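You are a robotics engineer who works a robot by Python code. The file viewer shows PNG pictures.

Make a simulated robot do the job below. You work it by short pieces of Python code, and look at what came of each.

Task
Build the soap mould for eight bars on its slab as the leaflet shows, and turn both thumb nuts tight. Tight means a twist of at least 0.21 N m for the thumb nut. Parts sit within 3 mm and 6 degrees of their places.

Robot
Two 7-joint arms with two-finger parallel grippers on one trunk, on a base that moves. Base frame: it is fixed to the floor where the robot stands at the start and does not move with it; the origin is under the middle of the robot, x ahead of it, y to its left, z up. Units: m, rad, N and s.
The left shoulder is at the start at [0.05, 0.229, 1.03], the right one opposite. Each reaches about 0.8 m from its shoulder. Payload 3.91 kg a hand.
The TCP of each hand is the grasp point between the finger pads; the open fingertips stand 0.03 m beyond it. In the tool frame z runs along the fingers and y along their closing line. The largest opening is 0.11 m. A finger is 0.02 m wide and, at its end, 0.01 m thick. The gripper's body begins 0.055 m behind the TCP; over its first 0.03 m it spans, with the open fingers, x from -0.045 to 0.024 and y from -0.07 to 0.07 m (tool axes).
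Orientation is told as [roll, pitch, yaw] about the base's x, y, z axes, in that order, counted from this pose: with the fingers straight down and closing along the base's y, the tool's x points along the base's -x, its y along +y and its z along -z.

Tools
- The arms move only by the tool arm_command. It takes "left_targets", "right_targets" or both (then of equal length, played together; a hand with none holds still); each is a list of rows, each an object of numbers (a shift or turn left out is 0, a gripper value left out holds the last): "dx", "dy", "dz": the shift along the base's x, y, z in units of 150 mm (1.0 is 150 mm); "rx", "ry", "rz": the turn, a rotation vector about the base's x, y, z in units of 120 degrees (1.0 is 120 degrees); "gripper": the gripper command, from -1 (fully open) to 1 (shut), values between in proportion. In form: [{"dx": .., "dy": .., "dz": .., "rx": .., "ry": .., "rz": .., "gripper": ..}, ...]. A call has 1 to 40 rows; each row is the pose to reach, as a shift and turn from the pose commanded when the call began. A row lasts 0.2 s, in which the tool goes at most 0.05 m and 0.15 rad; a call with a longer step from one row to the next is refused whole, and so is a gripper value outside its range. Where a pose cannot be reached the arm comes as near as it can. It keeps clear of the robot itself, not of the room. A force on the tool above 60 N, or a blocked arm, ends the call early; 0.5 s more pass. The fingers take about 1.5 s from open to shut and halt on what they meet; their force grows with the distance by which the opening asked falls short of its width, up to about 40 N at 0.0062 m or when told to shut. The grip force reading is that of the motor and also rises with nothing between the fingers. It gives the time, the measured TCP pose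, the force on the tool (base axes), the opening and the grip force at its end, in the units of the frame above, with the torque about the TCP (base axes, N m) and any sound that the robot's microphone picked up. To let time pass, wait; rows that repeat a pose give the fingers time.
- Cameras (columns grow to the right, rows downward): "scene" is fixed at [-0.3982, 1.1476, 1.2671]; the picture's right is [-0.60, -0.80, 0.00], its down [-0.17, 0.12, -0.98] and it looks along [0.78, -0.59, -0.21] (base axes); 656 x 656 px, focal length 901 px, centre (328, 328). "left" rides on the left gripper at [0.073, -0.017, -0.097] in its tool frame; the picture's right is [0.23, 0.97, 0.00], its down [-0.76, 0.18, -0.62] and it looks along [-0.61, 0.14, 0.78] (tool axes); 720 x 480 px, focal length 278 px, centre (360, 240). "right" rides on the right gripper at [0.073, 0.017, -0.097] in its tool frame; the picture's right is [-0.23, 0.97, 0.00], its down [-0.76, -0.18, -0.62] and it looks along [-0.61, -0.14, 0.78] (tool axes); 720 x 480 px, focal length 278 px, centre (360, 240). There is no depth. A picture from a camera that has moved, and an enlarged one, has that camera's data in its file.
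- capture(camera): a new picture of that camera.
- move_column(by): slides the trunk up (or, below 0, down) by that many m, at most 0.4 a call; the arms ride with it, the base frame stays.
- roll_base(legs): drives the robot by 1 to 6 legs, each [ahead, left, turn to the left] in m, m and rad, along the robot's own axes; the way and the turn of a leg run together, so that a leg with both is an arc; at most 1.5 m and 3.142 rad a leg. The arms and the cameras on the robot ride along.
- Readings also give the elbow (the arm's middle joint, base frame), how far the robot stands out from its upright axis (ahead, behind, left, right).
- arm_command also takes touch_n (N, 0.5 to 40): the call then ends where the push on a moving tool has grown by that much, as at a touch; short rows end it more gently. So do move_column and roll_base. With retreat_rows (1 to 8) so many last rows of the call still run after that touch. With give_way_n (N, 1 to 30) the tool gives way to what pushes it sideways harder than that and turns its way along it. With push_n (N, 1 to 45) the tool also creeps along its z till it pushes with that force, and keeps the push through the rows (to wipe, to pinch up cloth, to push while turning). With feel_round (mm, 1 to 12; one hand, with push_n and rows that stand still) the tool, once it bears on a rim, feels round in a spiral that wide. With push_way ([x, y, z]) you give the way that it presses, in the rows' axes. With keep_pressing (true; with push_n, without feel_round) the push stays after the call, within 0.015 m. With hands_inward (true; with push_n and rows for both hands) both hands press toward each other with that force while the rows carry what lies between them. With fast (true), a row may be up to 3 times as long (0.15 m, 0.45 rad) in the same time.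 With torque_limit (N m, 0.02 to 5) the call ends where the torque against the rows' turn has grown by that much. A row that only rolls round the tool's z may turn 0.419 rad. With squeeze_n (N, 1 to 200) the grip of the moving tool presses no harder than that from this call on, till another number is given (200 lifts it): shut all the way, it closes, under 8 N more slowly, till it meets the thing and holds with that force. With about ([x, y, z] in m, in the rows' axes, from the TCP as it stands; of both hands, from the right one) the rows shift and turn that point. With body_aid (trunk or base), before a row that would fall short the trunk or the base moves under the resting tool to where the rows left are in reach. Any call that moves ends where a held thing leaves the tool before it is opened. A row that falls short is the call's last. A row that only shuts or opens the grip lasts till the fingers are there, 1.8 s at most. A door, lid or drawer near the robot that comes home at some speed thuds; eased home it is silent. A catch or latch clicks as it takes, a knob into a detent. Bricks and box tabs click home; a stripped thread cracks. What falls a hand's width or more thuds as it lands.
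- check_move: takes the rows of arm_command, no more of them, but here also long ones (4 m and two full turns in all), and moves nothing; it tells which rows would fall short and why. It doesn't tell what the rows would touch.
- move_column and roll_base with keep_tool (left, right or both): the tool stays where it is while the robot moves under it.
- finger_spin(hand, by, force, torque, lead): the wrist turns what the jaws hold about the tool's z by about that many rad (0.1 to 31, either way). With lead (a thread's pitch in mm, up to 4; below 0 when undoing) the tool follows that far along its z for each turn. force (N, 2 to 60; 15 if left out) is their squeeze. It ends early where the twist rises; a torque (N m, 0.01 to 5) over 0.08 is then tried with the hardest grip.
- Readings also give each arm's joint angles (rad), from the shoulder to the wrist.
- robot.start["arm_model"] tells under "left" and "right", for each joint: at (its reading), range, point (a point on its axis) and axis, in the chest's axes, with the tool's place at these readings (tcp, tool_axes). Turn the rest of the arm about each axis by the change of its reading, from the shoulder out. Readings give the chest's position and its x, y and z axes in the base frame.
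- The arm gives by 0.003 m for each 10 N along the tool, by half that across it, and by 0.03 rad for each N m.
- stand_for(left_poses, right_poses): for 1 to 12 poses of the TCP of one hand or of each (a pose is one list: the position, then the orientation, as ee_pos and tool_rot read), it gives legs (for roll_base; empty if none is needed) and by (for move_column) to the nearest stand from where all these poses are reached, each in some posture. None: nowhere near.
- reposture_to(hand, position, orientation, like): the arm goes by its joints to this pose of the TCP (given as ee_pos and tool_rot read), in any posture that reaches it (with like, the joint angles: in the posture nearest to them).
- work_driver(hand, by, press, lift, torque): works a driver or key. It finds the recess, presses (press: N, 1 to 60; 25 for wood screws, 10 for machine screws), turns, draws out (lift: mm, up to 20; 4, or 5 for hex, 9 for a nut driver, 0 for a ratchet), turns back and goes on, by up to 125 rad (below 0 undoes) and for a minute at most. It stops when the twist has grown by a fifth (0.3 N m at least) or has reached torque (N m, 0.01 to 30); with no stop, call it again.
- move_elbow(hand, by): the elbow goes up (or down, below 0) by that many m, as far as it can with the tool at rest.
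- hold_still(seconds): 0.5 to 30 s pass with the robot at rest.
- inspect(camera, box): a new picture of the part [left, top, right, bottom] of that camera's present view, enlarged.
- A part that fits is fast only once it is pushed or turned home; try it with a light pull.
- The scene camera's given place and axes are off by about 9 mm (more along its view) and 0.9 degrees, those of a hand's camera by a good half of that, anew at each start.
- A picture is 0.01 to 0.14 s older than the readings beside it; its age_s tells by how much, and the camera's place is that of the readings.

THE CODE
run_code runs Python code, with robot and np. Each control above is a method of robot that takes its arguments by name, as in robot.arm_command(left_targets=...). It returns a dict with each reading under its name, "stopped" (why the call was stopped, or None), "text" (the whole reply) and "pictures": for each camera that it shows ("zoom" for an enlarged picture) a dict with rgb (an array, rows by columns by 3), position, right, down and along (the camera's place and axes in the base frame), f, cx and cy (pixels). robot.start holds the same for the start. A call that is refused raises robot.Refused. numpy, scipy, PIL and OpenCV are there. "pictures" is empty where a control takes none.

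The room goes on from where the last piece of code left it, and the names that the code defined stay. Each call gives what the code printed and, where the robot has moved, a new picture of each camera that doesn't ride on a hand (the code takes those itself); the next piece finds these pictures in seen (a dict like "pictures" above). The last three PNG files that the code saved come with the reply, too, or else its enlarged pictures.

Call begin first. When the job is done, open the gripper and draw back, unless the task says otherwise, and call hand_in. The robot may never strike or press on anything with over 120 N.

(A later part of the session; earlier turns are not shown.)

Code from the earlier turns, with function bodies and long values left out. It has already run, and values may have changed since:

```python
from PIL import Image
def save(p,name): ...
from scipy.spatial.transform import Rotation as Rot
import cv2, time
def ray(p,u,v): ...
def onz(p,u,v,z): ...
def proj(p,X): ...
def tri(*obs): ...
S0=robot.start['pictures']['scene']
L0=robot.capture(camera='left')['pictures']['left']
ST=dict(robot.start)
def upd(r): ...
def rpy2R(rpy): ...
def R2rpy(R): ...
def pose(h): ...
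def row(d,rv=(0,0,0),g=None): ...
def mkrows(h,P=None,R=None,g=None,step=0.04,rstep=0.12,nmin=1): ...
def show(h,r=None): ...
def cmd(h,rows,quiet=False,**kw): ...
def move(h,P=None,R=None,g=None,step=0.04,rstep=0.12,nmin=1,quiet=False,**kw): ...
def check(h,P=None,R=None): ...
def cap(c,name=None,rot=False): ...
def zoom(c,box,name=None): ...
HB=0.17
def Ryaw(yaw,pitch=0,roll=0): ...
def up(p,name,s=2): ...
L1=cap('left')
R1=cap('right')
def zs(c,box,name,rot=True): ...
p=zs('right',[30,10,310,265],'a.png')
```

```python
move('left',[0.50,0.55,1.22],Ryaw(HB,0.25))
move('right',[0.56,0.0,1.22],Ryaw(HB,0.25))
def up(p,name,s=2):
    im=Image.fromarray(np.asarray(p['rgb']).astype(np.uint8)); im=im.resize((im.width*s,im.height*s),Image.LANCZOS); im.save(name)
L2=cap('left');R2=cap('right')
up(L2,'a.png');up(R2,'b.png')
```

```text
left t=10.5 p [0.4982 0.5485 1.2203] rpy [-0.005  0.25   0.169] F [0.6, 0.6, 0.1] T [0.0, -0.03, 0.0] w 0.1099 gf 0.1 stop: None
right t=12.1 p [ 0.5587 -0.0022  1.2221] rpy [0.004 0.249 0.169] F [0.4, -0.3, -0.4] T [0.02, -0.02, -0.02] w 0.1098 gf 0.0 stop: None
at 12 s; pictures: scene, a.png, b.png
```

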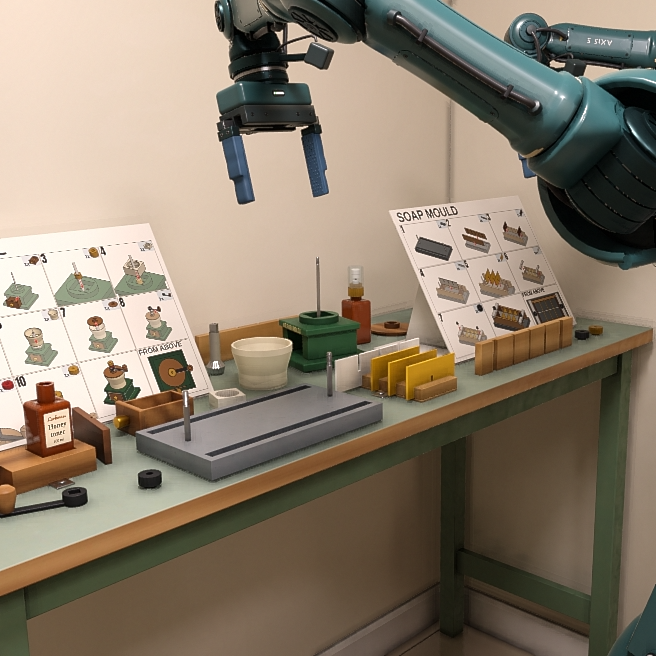

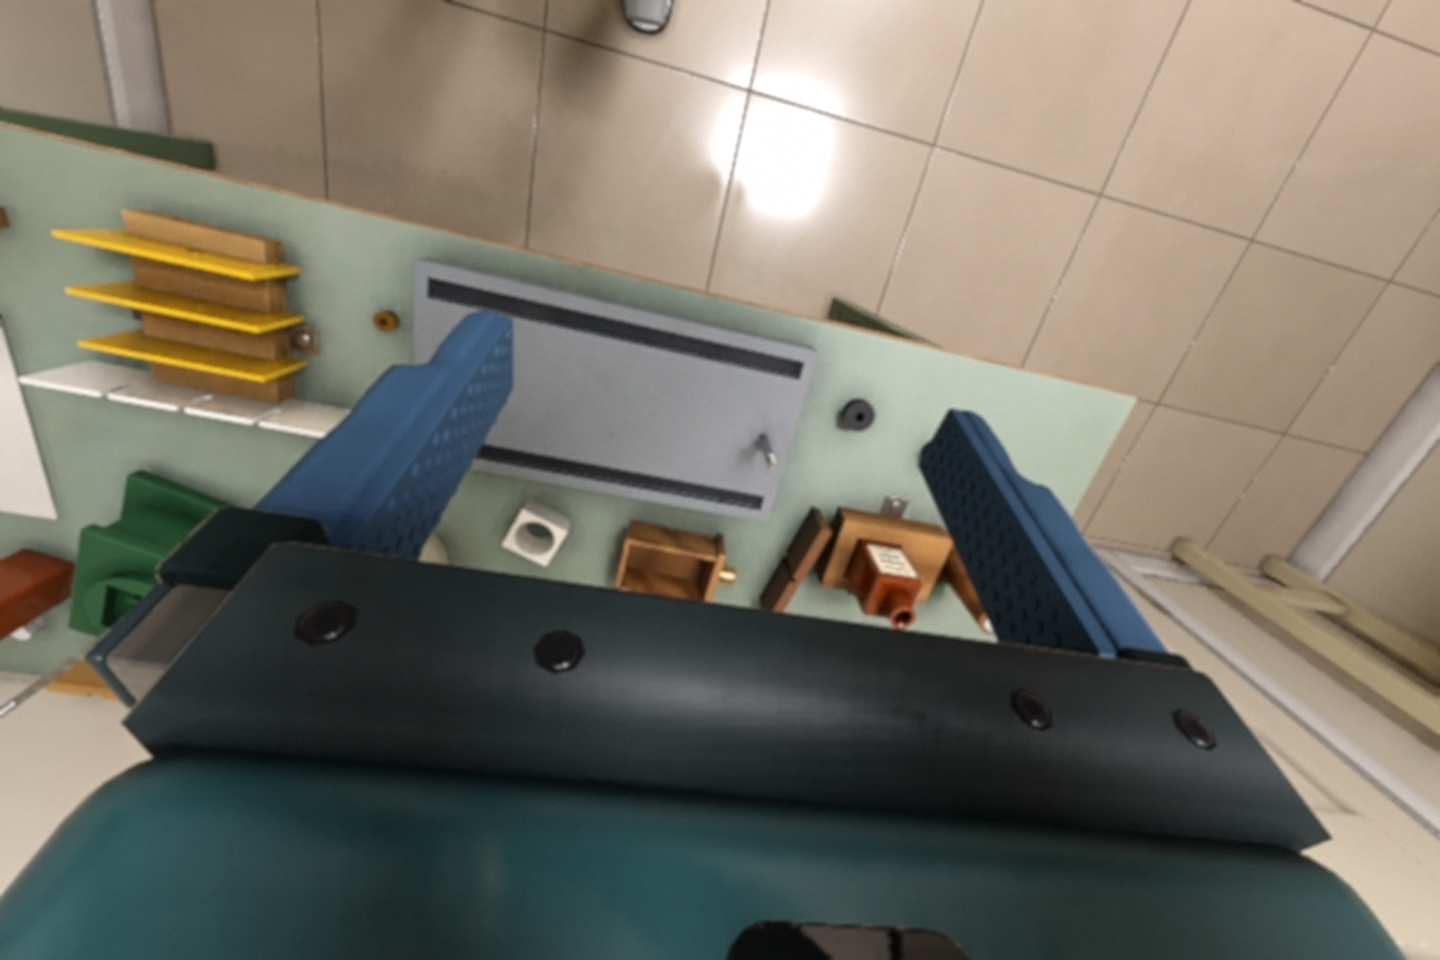

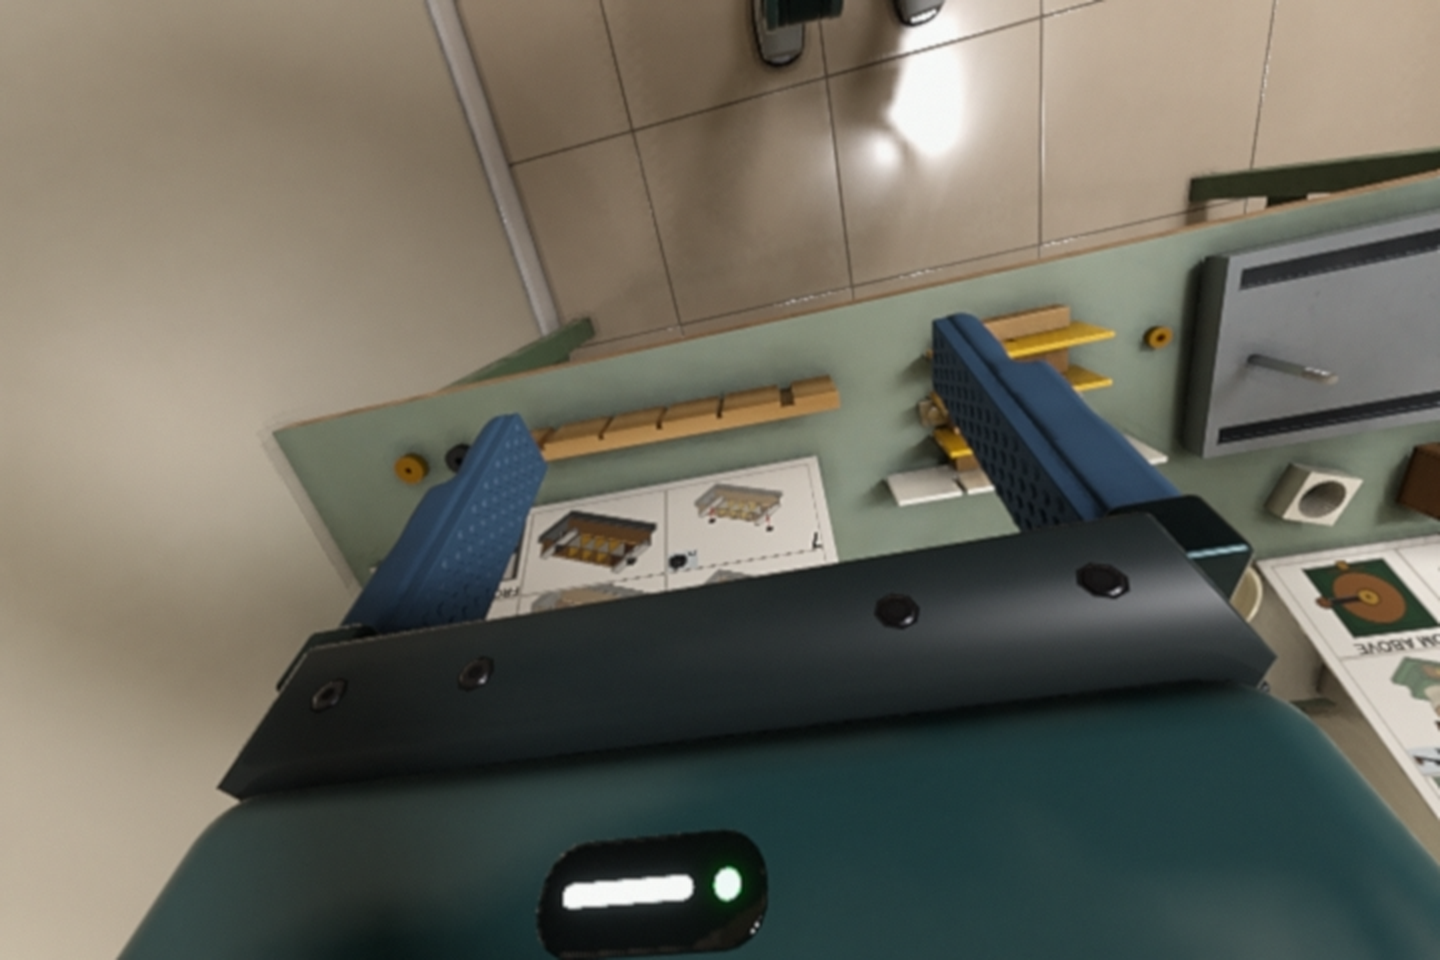

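```python
def B(X):
    X=np.array(X,float); c,s=np.cos(HB),np.sin(HB)
    return np.array([c*X[0]+s*X[1],-s*X[0]+c*X[1],X[2]])
def W(u,v,z):
    c,s=np.cos(HB),np.sin(HB)
    return np.array([c*u-s*v,s*u+c*v,z])
print('robot',B(ST['robot x, y, heading']))
print('toes',B(onz(R2,390,32,0.02)),B(onz(R2,460,11,0.02)),B(onz(L2,324,16,0.02)))
print('wall',B(onz(R2,226,0,0)),B(onz(R2,278,165,0)))
print('leg',B(onz(R2,297,165,0)),B(onz(R2,595,95,0)),B(onz(L2,414,158,0)))
print('corner R',B(tri((R2,137,217),(S0,652,329))[0]))
print('corner L',tri((L2,568,199),(L0,701,264)),B(tri((L2,568,199),(L0,701,264))[0]))
print('nut1',B(tri((L2,429,208),(S0,149,474))[0]))
for uv in [(0,62),(200,115),(400,158),(568,199)]: print(B(onz(L2,*uv,0.875)))
for uv in [(137,217),(400,153),(700,91)]: print(B(onz(R2,*uv,0.875)))
check('right',[0.50,0.05,1.25],Ryaw(HB,0.9))
```

```text
robot [0.1347 0.1642 0.164 ]
toes [0.2363 0.0279 0.02  ] [0.234  0.2922 0.02  ] [0.2232 0.3008 0.02  ]
wall [-0.016  -0.5675 -0.    ] [ 0.6205 -0.583   0.    ]
leg [ 0.6402 -0.493   0.    ] [0.6375 0.8072 0.    ] [0.6498 0.7995 0.    ]
corner R [ 0.5635 -0.5456  0.8833]
corner L (array([0.4315, 0.9614, 0.8501]), [0.0019, 0.0019]) [0.5879 0.8746 0.8501]
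nut1 [0.6493 0.6115 0.878 ]
[ 0.5763 -0.0169  0.875 ]
[0.5851 0.2343 0.875 ]
[0.5806 0.5401 0.875 ]
[0.5842 0.8539 0.875 ]
[ 0.5767 -0.5432  0.875 ]
[ 0.5689 -0.0556  0.875 ]
[0.5767 0.3605 0.875 ]
right hand would fall short: row 6 (row 6: joint 3, 6 at its end (1 is at the shoulder); short by 0.013 m and 0.105 rad; the last pose is in reach with the trunk moved by 0.05 m; with body_aid the robot looks for a place from which the rows are in reach)
at 12 s; pictures: scene
```

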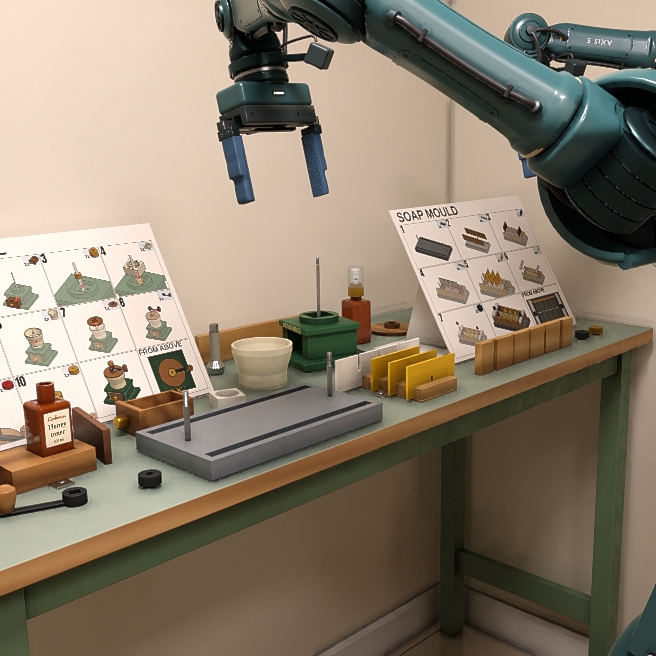

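```python
move('right',[0.48,0.0,1.2],Ryaw(HB,0.75))
R3=cap('right');up(R3,'a.png')
```

```text
right t=13.5 p [0.4839 0.0007 1.2011] rpy [-0.006  0.751  0.173] F [-0.1, 0.4, 0.6] T [0.02, 0.01, 0.0] w 0.1098 gf 0.1 stop: None
at 13 s; pictures: scene, a.png
```

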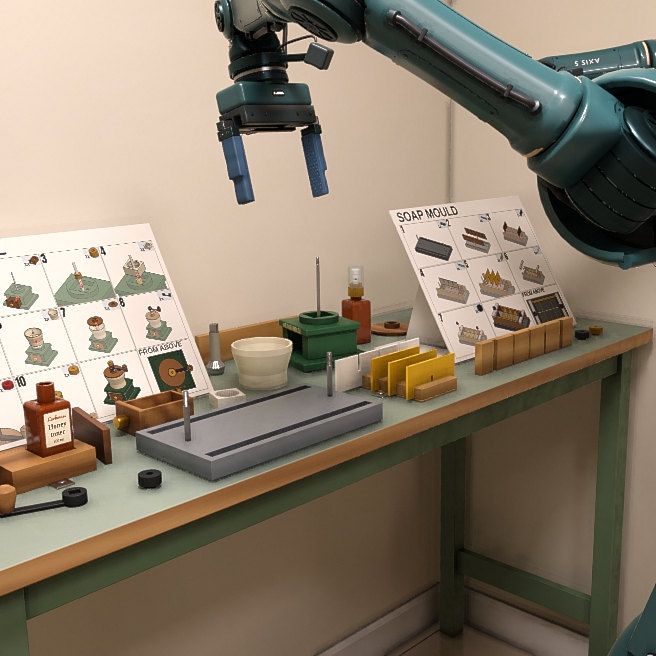

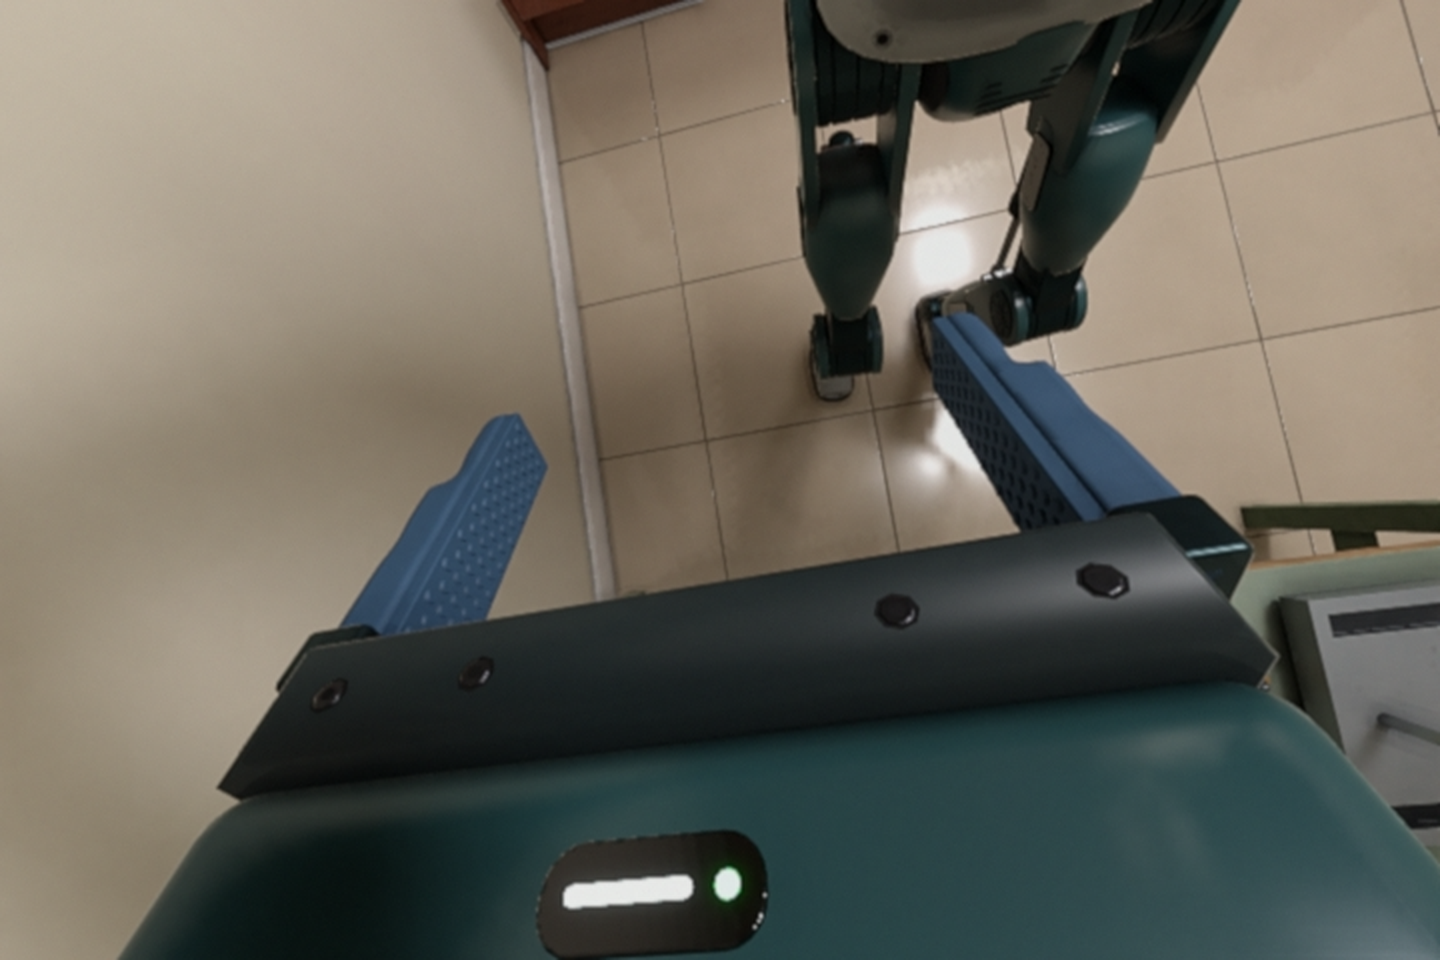

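```python
move('right',W(0.56,0.05,1.28),Ryaw(HB,-0.1))
move('left',W(0.56,0.42,1.28),Ryaw(HB,-0.1))
r=upd(robot.roll_base(legs=[[0.16,0.0,0.0]])); print(r['text'])
print('robot',B(ST['robot x, y, heading']))
check('right',W(0.88,0.05,1.27),Ryaw(HB-0.9,-0.1))
check('left',W(0.88,0.32,1.27),Ryaw(HB+0.9,-0.1))
```

```text
right t=15.5 p [0.5425 0.1452 1.2805] rpy [ 0.002 -0.1    0.171] F [-0.6, -0.5, -0.4] T [0.02, 0.0, -0.01] w 0.1098 gf 0.0 stop: None
left t=16.6 p [0.4806 0.5073 1.2828] rpy [ 0.006 -0.099  0.168] F [-0.9, 0.9, 0.5] T [0.01, 0.02, 0.02] w 0.1099 gf 0.0 stop: None
clock: 18.3
left_ee_pos: [0.641, 0.5323, 1.2799]
left_tool_rot: [0.004, -0.097, 0.166]
left_wrist_force: [0.0, -0.7, -0.1]
left_torque: [-0.02, 0.01, -0.02]
left_width: 0.1099
left_gripper_force: 0.0
left_joint angles: [-0.536, 2.339, 0.967, 1.71, -0.962, 1.637, -2.407]
left_elbow: [0.367, 0.6752, 1.4179]
right_ee_pos: [0.7031, 0.1689, 1.2804]
right_tool_rot: [0.004, -0.099, 0.169]
right_wrist_force: [-0.4, -0.3, 0.3]
right_torque: [-0.02, 0.02, -0.02]
right_width: 0.1098
right_gripper_force: 0.0
right_joint angles: [2.45, 0.494, -1.958, 1.637, -0.899, 1.567, -2.142]
right_elbow: [0.5547, -0.1054, 1.4377]
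trunk travel left (down, up): [-0.448, 0.055]
robot x, y, heading: [0.2672, 0.2151, 0.16]
stands out: [0.465, 0.295, 0.514, 0.429]
chest position: [0.2647, 0.2138, 1.2285]
chest axes: [[0.9871, 0.1603, -0.0006], [-0.1603, 0.9871, 0.0], [0.0006, 0.0001, 1.0]]
robot [0.2997 0.1668 0.16  ]
every row is in reach
left hand would fall short: row 5, 6, 7, 8 (row 5: joint 2 at its end (1 is at the shoulder); short by 0.016 m and 0.07 rad; another posture of the arm reaches the last pose; with body_aid the robot looks for a place from which the rows are in reach)
at 18 s; pictures: scene
```

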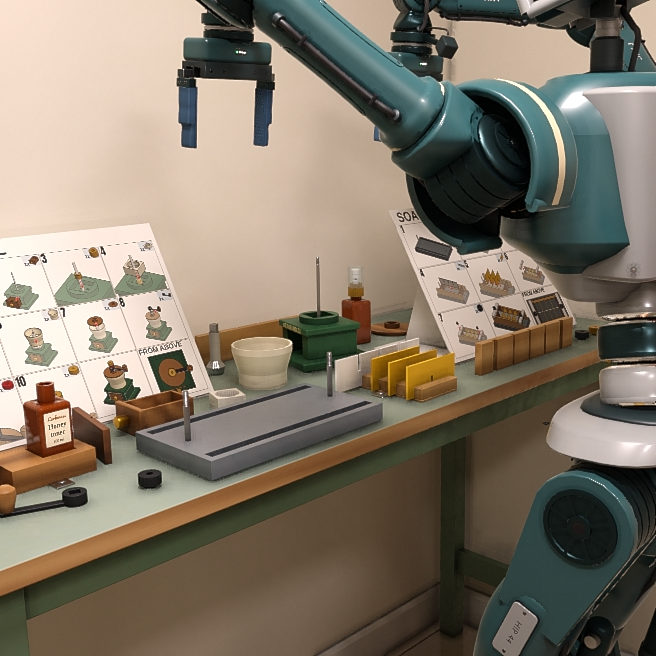

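```python
print(B(onz(R1,340,200,0.875)),B(onz(R1,500,162,0.875)))
move('right',W(0.88,0.05,1.27),Ryaw(HB-0.9,-0.1))
R4=cap('right');up(R4,'a.png')
```

```text
[ 1.11   -0.0828  0.875 ] [1.0946 0.3092 0.875 ]
right t=20.4 p [0.8576 0.1999 1.2705] rpy [-0.004 -0.101 -0.732] F [-0.6, 0.1, -0.3] T [-0.03, -0.01, 0.02] w 0.1098 gf 0.1 stop: None
at 20 s; pictures: scene, a.png
```

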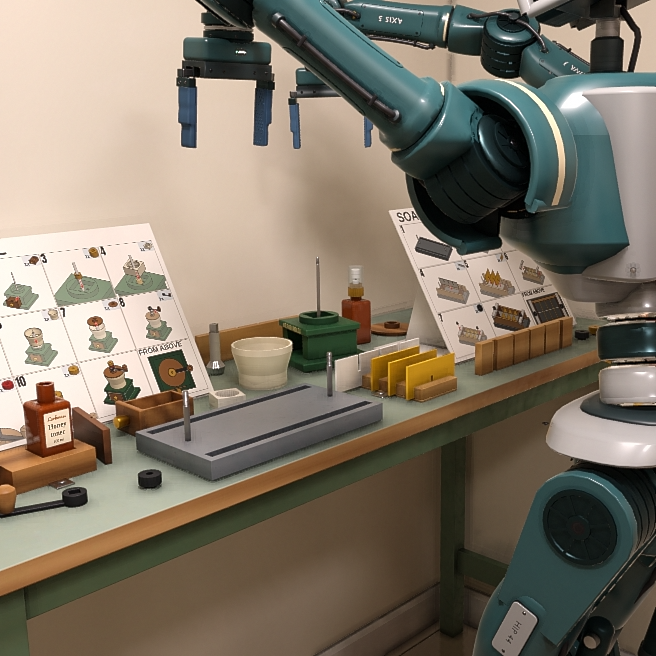

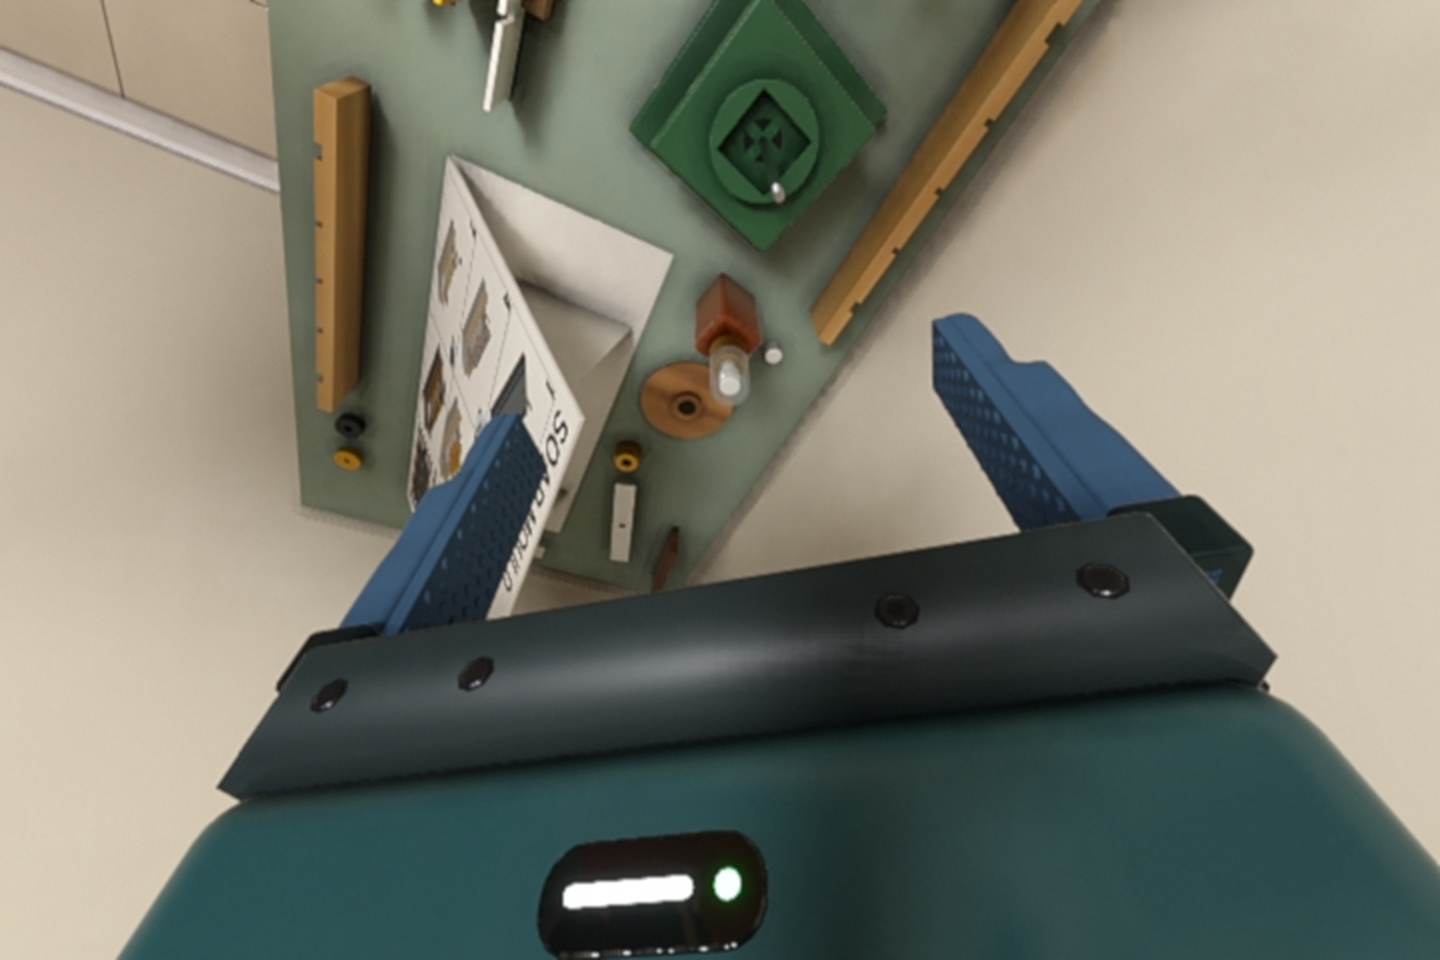

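```python
Z=zs('right',[240,205,375,300],'a.png')
zs('right',[250,120,430,240],'b.png')
for n,uv in dict(bar_a=(312,243),bar_b=(310,280),end_a=(336,275),end_b=(327,296),bar2=(270,276),gn=(313,229),stand1=(336,127),stand2=(279,266),stand0=(225,78)).items(): print(n,B(onz(R4,*uv,0.875)))
```

```text
bar_a [ 0.9483 -0.3525  0.875 ]
bar_b [ 0.9898 -0.495   0.875 ]
end_a [ 1.0482 -0.4445  0.875 ]
end_b [ 1.0609 -0.5492  0.875 ]
bar2 [ 0.8838 -0.5223  0.875 ]
gn [ 0.9358 -0.3076  0.875 ]
stand1 [ 0.896  -0.0639  0.875 ]
stand2 [ 0.896  -0.4705  0.875 ]
stand0 [ 0.7131 -0.0654  0.875 ]
at 20 s; pictures: a.png, b.png
```

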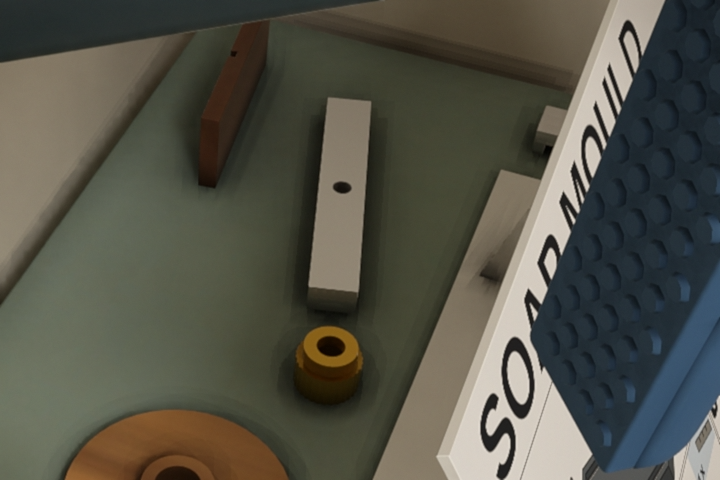

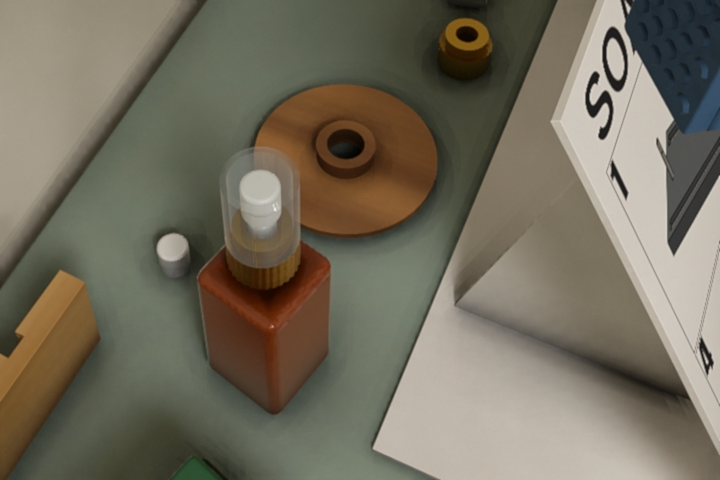

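```python
import os
print(os.cpu_count())
AM=robot.start['arm_model']
def fk(h,q):
    m=AM[h]; T=np.eye(4); pts=[]; axs=[]
    for i in range(7):
        p=np.array(m['point'][i]);a=np.array(m['axis'][i]);a=a/np.linalg.norm(a)
        pts.append(T[:3,:3]@p+T[:3,3]); axs.append(T[:3,:3]@a)
        Rr=Rot.from_rotvec(a*(q[i]-m['at'][i])).as_matrix()
        Ti=np.eye(4);Ti[:3,:3]=Rr;Ti[:3,3]=p-Rr@p
        T=T@Ti
    tcp=T[:3,:3]@np.array(m['tcp'])+T[:3,3]
    Rt=T[:3,:3]@np.array(m['tool_axes']).T
    return tcp,Rt,np.array(pts),np.array(axs)
def chest(): return np.array(ST['chest position']),np.array(ST['chest axes']).T
for h in('left','right'):
    c,Rc=chest(); t,Rt,pts,_=fk(h,ST[h+'_joint angles'])
    print(c+Rc@t,pose(h)[0],Rot.from_matrix(Rc@Rt@pose(h)[1].T).as_rotvec()); print(c+pts@Rc.T)
    print(fk(h,[0]*7))
```

```text
2
[0.6422 0.5328 1.2816] [0.6409 0.5324 1.2802] [ 0.0016  0.0007 -0.0007]
[[0.2877 0.3844 1.2283]
 [0.2773 0.448  1.2283]
 [0.2993 0.5192 1.2839]
 [0.3678 0.6767 1.418 ]
 [0.4546 0.6388 1.4434]
 [0.6241 0.5287 1.4707]
 [0.6293 0.5299 1.416 ]]
(array([ 0.0502,  0.229 , -0.8   ]), array([[-1.    , -0.0001,  0.0001],
       [-0.0001,  1.    , -0.0001],
       [-0.0001, -0.0001, -1.    ]]), array([[ 0.05  ,  0.1646,  0.    ],
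       [ 0.05  ,  0.229 ,  0.    ],
       [ 0.05  ,  0.229 , -0.093 ],
       [ 0.07  ,  0.229 , -0.31  ],
       [ 0.0501,  0.229 , -0.406 ],
       [ 0.0501,  0.229 , -0.61  ],
       [ 0.0501,  0.229 , -0.665 ]]), array([[ 0.    , -1.    ,  0.    ],
       [ 1.    ,  0.    , -0.    ],
       [ 0.    ,  0.0001,  1.    ],
       [ 0.0001, -1.    ,  0.0001],
       [-0.0001,  0.    ,  1.    ],
       [ 0.0001, -1.    ,  0.0001],
       [-0.0001,  0.0001,  1.    ]]))
[0.8579 0.2009 1.2708] [0.8576 0.1999 1.2705] [-0.0016 -0.0003  0.0023]
[[ 0.3404  0.0594  1.2283]
 [ 0.3508 -0.0041  1.2283]
 [ 0.427   0.0034  1.2811]
 [ 0.6089  0.0385  1.3958]
 [ 0.6892  0.0863  1.4256]
 [ 0.8441  0.2145  1.4598]
 [ 0.8481  0.2106  1.4051]]
(array([ 0.05 , -0.229, -0.8  ]), array([[-1.    ,  0.0001,  0.0001],
       [ 0.0001,  1.    ,  0.    ],
       [-0.0001,  0.    , -1.    ]]), array([[ 0.05  , -0.1646,  0.    ],
       [ 0.05  , -0.229 ,  0.    ],
       [ 0.05  , -0.229 , -0.093 ],
       [ 0.07  , -0.229 , -0.31  ],
       [ 0.05  , -0.229 , -0.406 ],
       [ 0.05  , -0.229 , -0.61  ],
       [ 0.05  , -0.229 , -0.665 ]]), array([[ 0.    , -1.    ,  0.    ],
       [-1.    ,  0.    ,  0.    ],
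       [-0.    , -0.0001, -1.    ],
       [-0.0001, -1.    ,  0.0001],
       [ 0.0001, -0.0001, -1.    ],
       [-0.0001, -1.    ,  0.    ],
       [ 0.0001,  0.    , -1.    ]]))
at 20 s; pictures: none, as the robot has not moved
```

```python
# nominal camera mounts from the pictures' data
def camR(p): return np.array([p['right'],p['down'],p['along']],float).T
MOUNT={}
for h in('left','right'):
    p=cap(h); P,R=pose(h)
    MOUNT[h]=(R.T@(np.array(p['position'])-P),R.T@camR(p)); print(h,MOUNT[h])
RB=Rot.from_euler('z',HB).as_matrix()
def boxpts(x0,x1,y0,y1,z0,z1,s=0.012):
    g=[np.linspace(a,b,max(2,int(np.ceil((b-a)/s))+1)) for a,b in((x0,x1),(y0,y1),(z0,z1))]
    X=np.array(np.meshgrid(*g)).reshape(3,-1).T
    m=(np.isclose(X,[x0,y0,z0])|np.isclose(X,[x1,y1,z1])).any(1)
    return X[m]
def gpts(h,w=0.11):
    sy=0.017 if h=='right' else -0.017
    return np.vstack([boxpts(-.01,.01,w/2,w/2+.012,0,.03),boxpts(-.01,.01,-w/2-.012,-w/2,0,.03),boxpts(-.011,.011,w/2,w/2+.018,-.055,0),boxpts(-.011,.011,-w/2-.018,-w/2,-.055,0),
      boxpts(-.045,.024,-.07,.07,-.085,-.055),boxpts(-.045,.035,-.06,.06,-.135,-.085),boxpts(-.04,.04,-.04,.04,-.23,-.135),boxpts(.05,.10,sy-.025,sy+.025,-.135,-.08)])
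OBS={}
def addbox(n,c,hs,R=np.eye(3)): OBS[n]=(np.array(c,float),np.array(hs,float),R)
def addaabb(n,u0,u1,v0,v1,z0,z1): addbox(n,[(u0+u1)/2,(v0+v1)/2,(z0+z1)/2],[(u1-u0)/2,(v1-v0)/2,(z1-z0)/2])
addaabb('back',1.095,1.5,-2,2,0,3);addaabb('rwall',-2,2,-1,-0.572,0,3);addaabb('bench',0.57,1.1,-0.55,0.87,0.74,0.875)
addbox('soapleaf',[0.777,-0.267,1.01],[0.004,0.207,0.152],Rot.from_euler('y',np.arctan2(0.128,0.27)).as_matrix())
addbox('herbleaf',[0.96,0.55,1.005],[0.004,0.23,0.152],Rot.from_euler('y',np.arctan2(0.128,0.27)).as_matrix())
addaabb('mill',0.83,0.99,-0.02,0.14,0.87,0.96);addaabb('rod',0.895,0.915,0.05,0.07,0.87,1.06);addaabb('spray',0.95,1.0,-0.11,-0.05,0.87,1.03)
addaabb('low',0.6,1.09,-0.4,0.8,0.87,0.97);addaabb('toner',0.73,0.85,0.62,0.82,0.87,1.03)
def dists(Pw,skip=()):
    X=Pw@RB; out={}
    for n,(c,hs,R) in OBS.items():
        if n in skip: continue
        d=np.abs((X-c)@R)-hs
        out[n]=float((np.linalg.norm(np.maximum(d,0),axis=1)+np.minimum(d.max(1),0)).min())
    return out
def clear(h,P,R,w=0.11,skip=()):
    d=dists(gpts(h,w)@R.T+P,skip); n=min(d,key=d.get); return round(d[n],3),n
def pathclear(h,P,R,w=0.11,skip=(),P0=None,R0=None):
    if P0 is None: P0,R0=pose(h)
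    rv=Rot.from_matrix(R@R0.T).as_rotvec()
    return min(clear(h,P0+(P-P0)*s,Rot.from_rotvec(rv*s).as_matrix()@R0,w,skip) for s in np.linspace(0,1,15))
def lookpose(h,T,dist,R,px=(360,140)):
    t,Rm=MOUNT[h]; d=np.array([(px[0]-360)/277.7,(px[1]-240)/277.7,1]);d/=np.linalg.norm(d)
    return np.array(T)-R@Rm@d*dist-R@t
def reach(h,P,R):
    t=robot.check_move(**{h+'_targets':mkrows(h,P,R)})['text']; return t
T=W(0.777,-0.267,1.0)
views=[]
for yaw,pit,rol,dist in [(-0.6,-0.4,0,0.36),(-0.3,-0.6,0.3,0.33),(0,-0.7,0,0.30),(0,-0.3,0,0.36),(0.5,-0.3,-0.4,0.36),(0.3,-0.7,-0.5,0.32),(-0.9,-0.2,0.5,0.36),(-0.5,-0.9,0.5,0.3),(0.0,-0.1,-0.2,0.40)]:
    R=Ryaw(HB+yaw,pit,rol);P=lookpose('right',T,dist,R)
    print(B(P),clear('right',P,R),reach('right',P,R)[:110]); views.append((P,R))
```

```text
left (array([ 0.071 , -0.0174, -0.0969]), array([[ 0.2271, -0.7626, -0.6057],
       [ 0.9739,  0.1772,  0.142 ],
       [-0.0009, -0.6222,  0.7829]]))
right (array([ 0.073 ,  0.0175, -0.0964]), array([[-0.2269, -0.7616, -0.6069],
       [ 0.9739, -0.177 , -0.1419],
       [ 0.0007, -0.6234,  0.7819]]))
[ 0.6734 -0.1853  1.2097] (0.115, 'soapleaf') every row is in reach
[ 0.6238 -0.2797  1.1549] (0.139, 'low') every row is in reach
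[ 0.6402 -0.2625  1.1301] (0.131, 'low') every row is in reach
[ 0.6669 -0.2581  1.2218] (0.159, 'soapleaf') every row is in reach
[ 0.6367 -0.2258  1.2001] (0.165, 'soapleaf') every row is in reach
[ 0.6166 -0.2075  1.119 ] (0.098, 'low') right hand would fall short: row 9, 10, 11 (row 9: joint 4 at its end (1 is at the shoulder); short by 0.003 m
[ 0.6402 -0.2705  1.2066] (0.15, 'soapleaf') every row is in reach
[ 0.6097 -0.2736  1.0874] (0.073, 'low') every row is in reach
[ 0.6977 -0.1993  1.2678] (0.148, 'soapleaf') every row is in reach
at 20 s; pictures: scene
```

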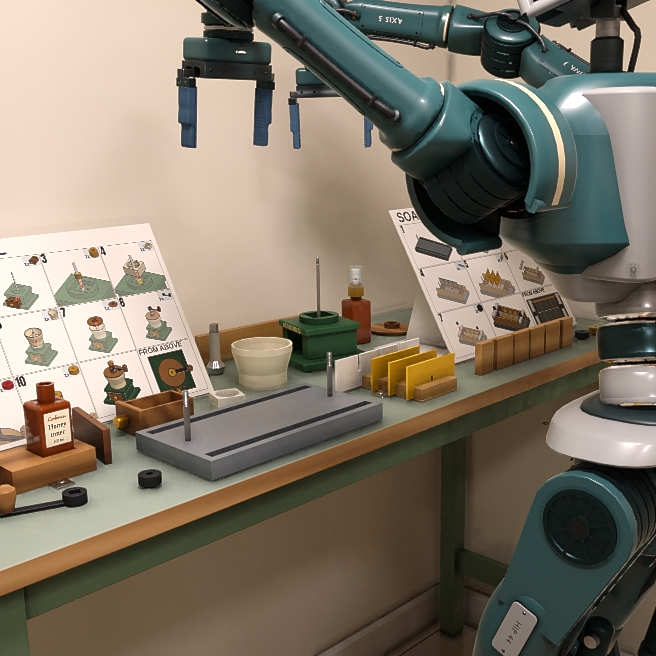

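```python
def still(s=0.5):
    return upd(robot.hold_still(seconds=s))
def boxaround(p,pts,m=4):
    uv=np.array([proj(p,X) for X in pts]); 
    return [max(0,uv[:,0].min()-m),max(0,uv[:,1].min()-m),min(p['rgb'].shape[1],uv[:,0].max()+m),min(p['rgb'].shape[0],uv[:,1].max()+m)]
def leafpt(a,b): # a along v, b up the slope
    return W(0.713+b*0.428,a,0.875+b*0.904)
CAL={'left':[],'right':[]}
def calshot(h,quads):
    still(); p=cap(h); shots=[p]
    for q in quads:
        b=boxaround(p,q)
        b[3]=min(b[3],300)
        if b[2]-b[0]>30 and b[3]-b[1]>30: shots.append(zoom(h,b))
    CAL[h].append(dict(shots=shots,pose=pose(h),q=list(ST[h+'_joint angles'])))
quads=[[leafpt(a,b) for a in aa for b in(0,0.29)] for aa in((-0.06,-0.27),(-0.27,-0.47))]
move('right',W(0.68,-0.1,1.27),Ryaw(HB-0.6,-0.3),quiet=True)
for P,R in [views[i] for i in (0,6,7,1,2,3,4,8)]:
    pc=pathclear('right',P,R); t=reach('right',P,R)
    if pc[0]<0.05 or 'every row' not in t: print('skip',pc,t[:80]); continue
    move('right',P,R,quiet=True); calshot('right',quads); show('right')
def sheet(ps,name,cols=3,s=0.6,rot=False):
    ims=[cv2.resize(np.asarray(p['rgb'] if isinstance(p,dict) else p).astype(np.uint8),None,fx=s,fy=s,interpolation=cv2.INTER_AREA) for p in ps]
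    if rot: ims=[i[::-1,::-1] for i in ims]
    H=max(i.shape[0] for i in ims);Wd=max(i.shape[1] for i in ims);rows=(len(ims)+cols-1)//cols
    o=np.zeros((rows*H,cols*Wd,3),np.uint8)
    for k,i in enumerate(ims): o[k//cols*H:k//cols*H+i.shape[0],k%cols*Wd:k%cols*Wd+i.shape[1]]=i
    Image.fromarray(o).save(name)
sheet([c['shots'][0] for c in CAL['right']],'a.png')
```

```text
right t=23.7 p [ 0.6966 -0.0693  1.2064] rpy [-0.008 -0.396 -0.429] F [0.4, -0.1, -0.4] T [0.0, 0.0, -0.02] w 0.1098 gf 0.0 stop: None
right t=25.6 p [ 0.6781 -0.1579  1.2079] rpy [ 0.504 -0.198 -0.724] F [0.2, 0.0, 0.1] T [0.01, 0.0, -0.02] w 0.1098 gf 0.1 stop: None
right t=27.8 p [ 0.6454 -0.1679  1.0885] rpy [ 0.503 -0.903 -0.336] F [0.8, -0.2, 0.4] T [0.01, 0.03, 0.0] w 0.1098 gf 0.1 stop: None
right t=29.5 p [ 0.6638 -0.1715  1.1554] rpy [ 0.302 -0.599 -0.132] F [1.5, 1.6, 0.1] T [0.01, 0.0, -0.05] w 0.1098 gf 0.1 stop: None
right t=31.0 p [ 0.6744 -0.1488  1.1306] rpy [ 0.001 -0.702  0.172] F [0.3, -0.9, -0.1] T [0.01, 0.0, -0.02] w 0.1098 gf 0.0 stop: None
right t=32.8 p [ 0.7006 -0.1404  1.2195] rpy [-0.002 -0.295  0.172] F [-0.1, -0.3, 0.4] T [0.01, -0.02, 0.03] w 0.1098 gf 0.1 stop: None
right t=34.7 p [ 0.6661 -0.1152  1.1999] rpy [-0.397 -0.308  0.669] F [0.4, 0.2, -1.6] T [-0.01, 0.02, 0.0] w 0.1098 gf 0.0 stop: None
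right t=36.7 p [ 0.7176 -0.0765  1.2673] rpy [-0.205 -0.097  0.172] F [0.4, -0.1, -0.2] T [0.02, 0.02, -0.02] w 0.1098 gf 0.0 stop: None
at 37 s; pictures: scene, a.png
```

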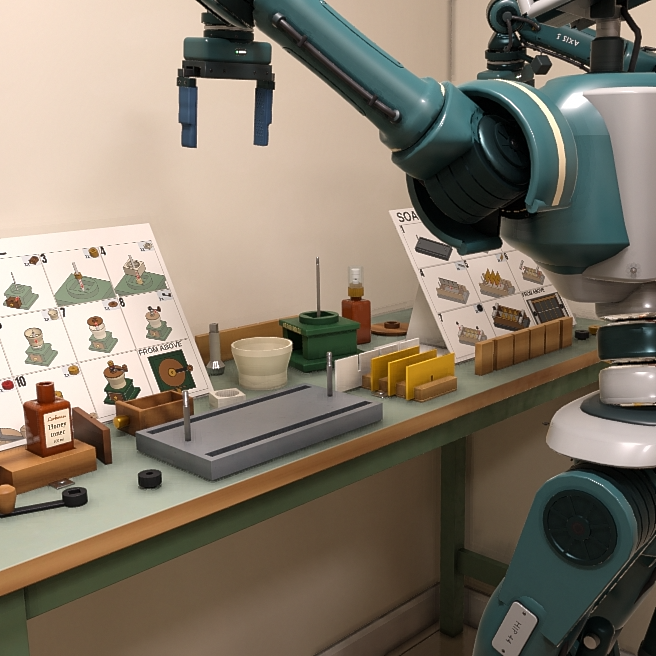

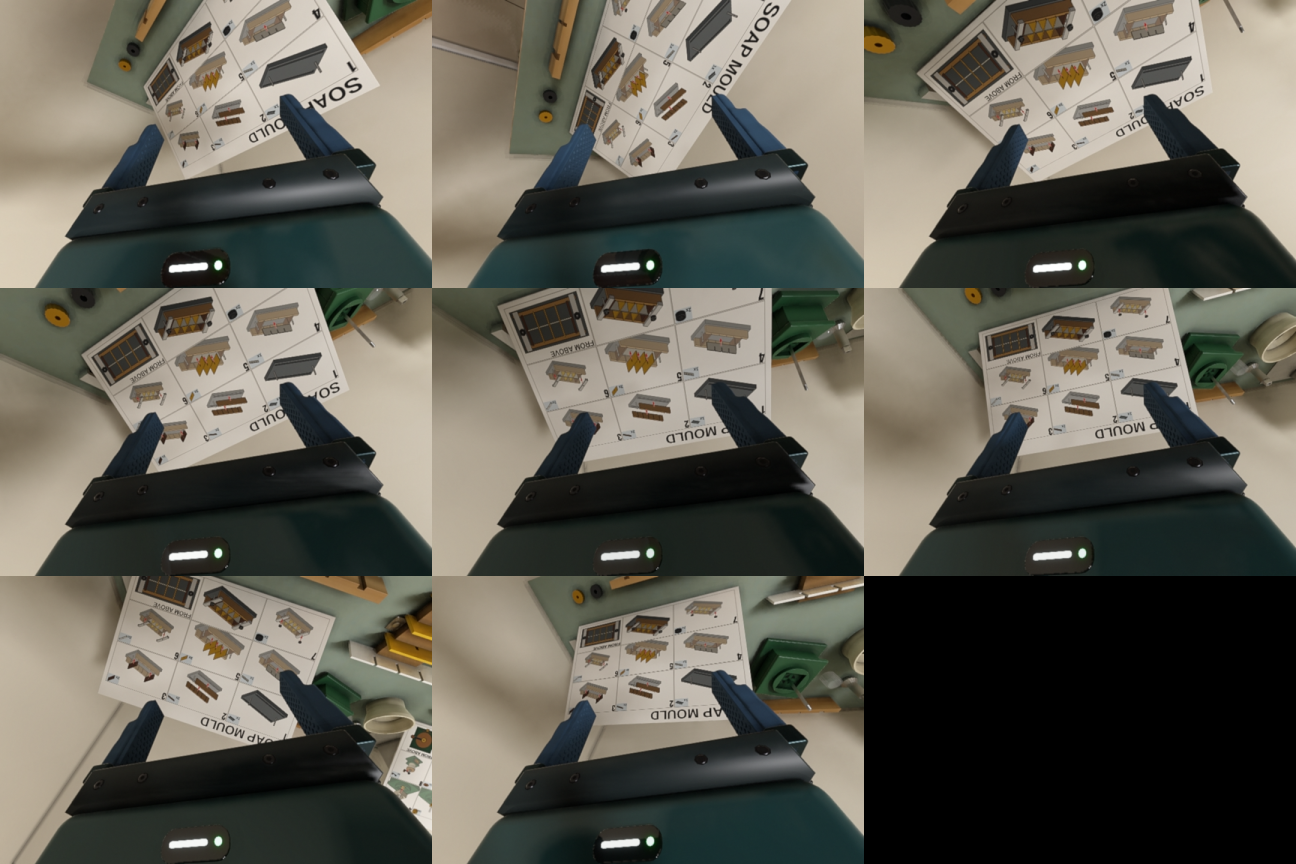

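```python
from scipy.optimize import least_squares
def gray(p): return cv2.cvtColor(np.asarray(p['rgb']).astype(np.uint8),cv2.COLOR_RGB2GRAY)
def planeH(p,O,ex,ey):
    K=np.array([[p['f'],0,p['cx']-.5],[0,p['f'],p['cy']-.5],[0,0,1]])
    Rc=camR(p).T
    return K@np.c_[Rc@ex,Rc@ey,Rc@(O-np.array(p['position']))]
def rect(p,O,ex,ey,size):
    H=planeH(p,O,ex,ey)
    g=gray(p)
    return cv2.warpPerspective(g,H,size,flags=cv2.WARP_INVERSE_MAP|cv2.INTER_CUBIC),H
sift=cv2.SIFT_create(4000)
def norm(g):
    g=g.astype(np.float32); m=cv2.GaussianBlur(g,(0,0),25)+5
    return np.clip(g/m*150,0,255).astype(np.uint8)
def match_plane(refp,shots,O,ex,ey,size):
    ref,Href=rect(refp,O,ex,ey,size); refn=norm(ref)
    mask=cv2.erode((ref>0).astype(np.uint8),np.ones((21,21),np.uint8))
    k0,d0=sift.detectAndCompute(refn,mask)
    C=cv2.goodFeaturesToTrack(cv2.GaussianBlur(refn,(0,0),1.5),250,0.05,18,mask=mask,blockSize=9).reshape(-1,2)
    out=[]
    for p in shots:
        im,H=rect(p,O,ex,ey,size); k1,d1=sift.detectAndCompute(norm(im),None)
        if d1 is None or len(k1)<10: out.append(None);continue
        ms=[m for m,n in cv2.BFMatcher().knnMatch(d0,d1,k=2) if m.distance<0.8*n.distance]
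        if len(ms)<10: out.append(None);continue
        a=np.float32([k0[m.queryIdx].pt for m in ms]);b=np.float32([k1[m.trainIdx].pt for m in ms])
        H2,inl=cv2.findHomography(a,b,cv2.RANSAC,2.5)
        if H2 is None or inl.sum()<12: out.append(None);continue
        Ht=H@H2
        im2=cv2.warpPerspective(gray(p),Ht,size,flags=cv2.WARP_INVERSE_MAP|cv2.INTER_CUBIC)
        A=cv2.GaussianBlur(ref,(0,0),1.2).astype(np.float32);Bm=cv2.GaussianBlur(im2,(0,0),1.2).astype(np.float32)
        res={}
        for j,(x,y) in enumerate(C.astype(int)):
            r=16;s=6
            if x<r+s or y<r+s or x+r+s>=size[0] or y+r+s>=size[1]: continue
            win=Bm[y-r-s:y+r+s+1,x-r-s:x+r+s+1]
            if win.min()<1: continue
            cc=cv2.matchTemplate(win,A[y-r:y+r+1,x-r:x+r+1],cv2.TM_CCOEFF_NORMED)
            iy,ix=np.unravel_index(cc.argmax(),cc.shape)
            if cc.max()<0.9 or not(0<ix<2*s and 0<iy<2*s): continue
            dx=.5*(cc[iy,ix-1]-cc[iy,ix+1])/(cc[iy,ix-1]-2*cc[iy,ix]+cc[iy,ix+1]);dy=.5*(cc[iy-1,ix]-cc[iy+1,ix])/(cc[iy-1,ix]-2*cc[iy,ix]+cc[iy+1,ix])
            q=Ht@np.array([x+ix-s+dx,y+iy-s+dy,1]); res[j]=q[:2]/q[2]+.5
        out.append(res)
    return C.astype(int),out,ref
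sc=0.0004
O=leafpt(-0.05,0.30);ex=(leafpt(-0.06,0.30)-O)/0.01*sc;ey=(leafpt(-0.05,0.29)-O)/0.01*sc;size=(1080,760)
# reference: a sharp enlarged view of the whole leaflet
pc=cap('right');b=boxaround(pc,[leafpt(a,b) for a in(-0.06,-0.47) for b in(0,0.3)]);REF=zoom('right',b)
shotsR=[(i,s) for i,c in enumerate(CAL['right']) for s in c['shots'][1:]]+[(8,R1),(9,S0)]
C,obsR,ref=match_plane(REF,[s for i,s in shotsR],O,ex,ey,size)
print(len(C),[None if o is None else len(o) for o in obsR]); Image.fromarray(ref).save('a.png')
P,R=pose('right');print(R.T@(np.array(pc['position'])-P),R.T@camR(pc))
```

```text
211 [128, 151, 130, 123, 107, 150, 118, 154, 125, 156, 146, 160, 154, 153, 160, 156, 162, 130]
[ 0.072   0.0161 -0.0973] [[-0.2265 -0.7615 -0.6072]
 [ 0.974  -0.178  -0.1399]
 [-0.0015 -0.6232  0.7821]]
at 37 s; pictures: a.png
```

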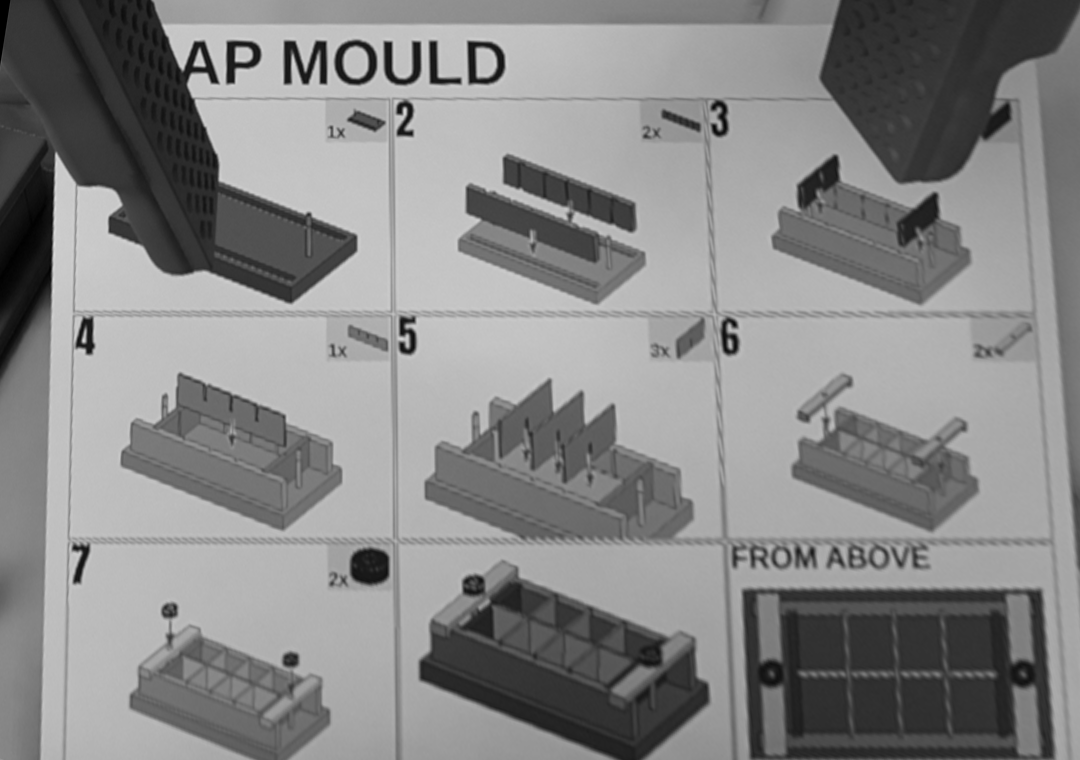

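```python
def ortho(M):
    u,s,vt=np.linalg.svd(M); return u@vt
TN={'right':np.array([0.073,0.017,-0.097]),'left':np.array([0.073,-0.017,-0.097])}
RN={}
RN['right']=ortho(np.array([[-0.2272,-0.7614,-0.6070],[0.9738,-0.1777,-0.1417],[0,-0.6234,0.7819]]))
RN['left']=ortho(np.array([[0.2272,-0.7614,-0.6070],[0.9738,0.1777,0.1417],[0,-0.6234,0.7819]]))
for c in CAL['right']:
    P,R=c['pose'];p=c['shots'][0]
    print((R.T@(np.array(p['position'])-P)-TN['right'])*1000,Rot.from_matrix(RN['right'].T@R.T@camR(p)).as_rotvec()*1000,[np.abs(np.array(s['position'])-np.array(p['position'])).max().round(4) for s in c['shots']])
for i in range(3):
    still(1.0); p=cap('right');P,R=pose('right'); print(P,ST['right_tool_rot'],p['position'],ST['chest position'],ST['robot x, y, heading'],ST['right_joint angles'])
```

```text
[ 0.0769  0.5794 -0.138 ] [ 3.5469  2.846  -0.1997] [np.float64(0.0), np.float64(0.0), np.float64(0.0)]
[ 0.2732  1.4208 -0.014 ] [-0.6008 -0.1972  0.8567] [np.float64(0.0), np.float64(0.0), np.float64(0.0)]
[2.2269 0.9388 0.029 ] [-0.683  -3.2295 -0.2303] [np.float64(0.0), np.float64(0.0), np.float64(0.0)]
[ 1.0574  1.7828 -0.9564] [ 2.3706  0.0986 -1.1203] [np.float64(0.0), np.float64(0.0), np.float64(0.0)]
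[0.6733 0.1697 0.2664] [ 1.1878 -1.5984  1.0527] [np.float64(0.0), np.float64(0.0), np.float64(0.0)]
[0.6004 0.8919 1.2299] [-0.599   1.2624 -0.4917] [np.float64(0.0), np.float64(0.0), np.float64(0.0)]
[ 0.9481  0.3752 -0.5387] [-0.6874 -1.9178 -0.209 ] [np.float64(0.0), np.float64(0.0), np.float64(0.0)]
[-0.9794 -0.8562 -0.3319] [0.2841 1.6845 0.288 ] [np.float64(0.0), np.float64(0.0), np.float64(0.0)]
[ 0.7176 -0.0766  1.2672] [-0.205, -0.097, 0.172] [ 0.6321 -0.0553  1.3519] [0.265, 0.2124, 1.2286] [0.2677, 0.2152, 0.16] [2.328, 1.096, -1.777, 1.792, -1.358, 2.004, -2.489]
[ 0.7176 -0.0765  1.2673] [-0.205, -0.097, 0.172] [ 0.6321 -0.0552  1.3519] [0.265, 0.2124, 1.2286] [0.2677, 0.2152, 0.16] [2.328, 1.096, -1.777, 1.792, -1.358, 2.004, -2.489]
[ 0.7176 -0.0765  1.2673] [-0.205, -0.097, 0.172] [ 0.6321 -0.0552  1.3519] [0.265, 0.2124, 1.2286] [0.2677, 0.2152, 0.16] [2.328, 1.096, -1.777, 1.792, -1.358, 2.004, -2.489]
at 40 s; pictures: scene
```

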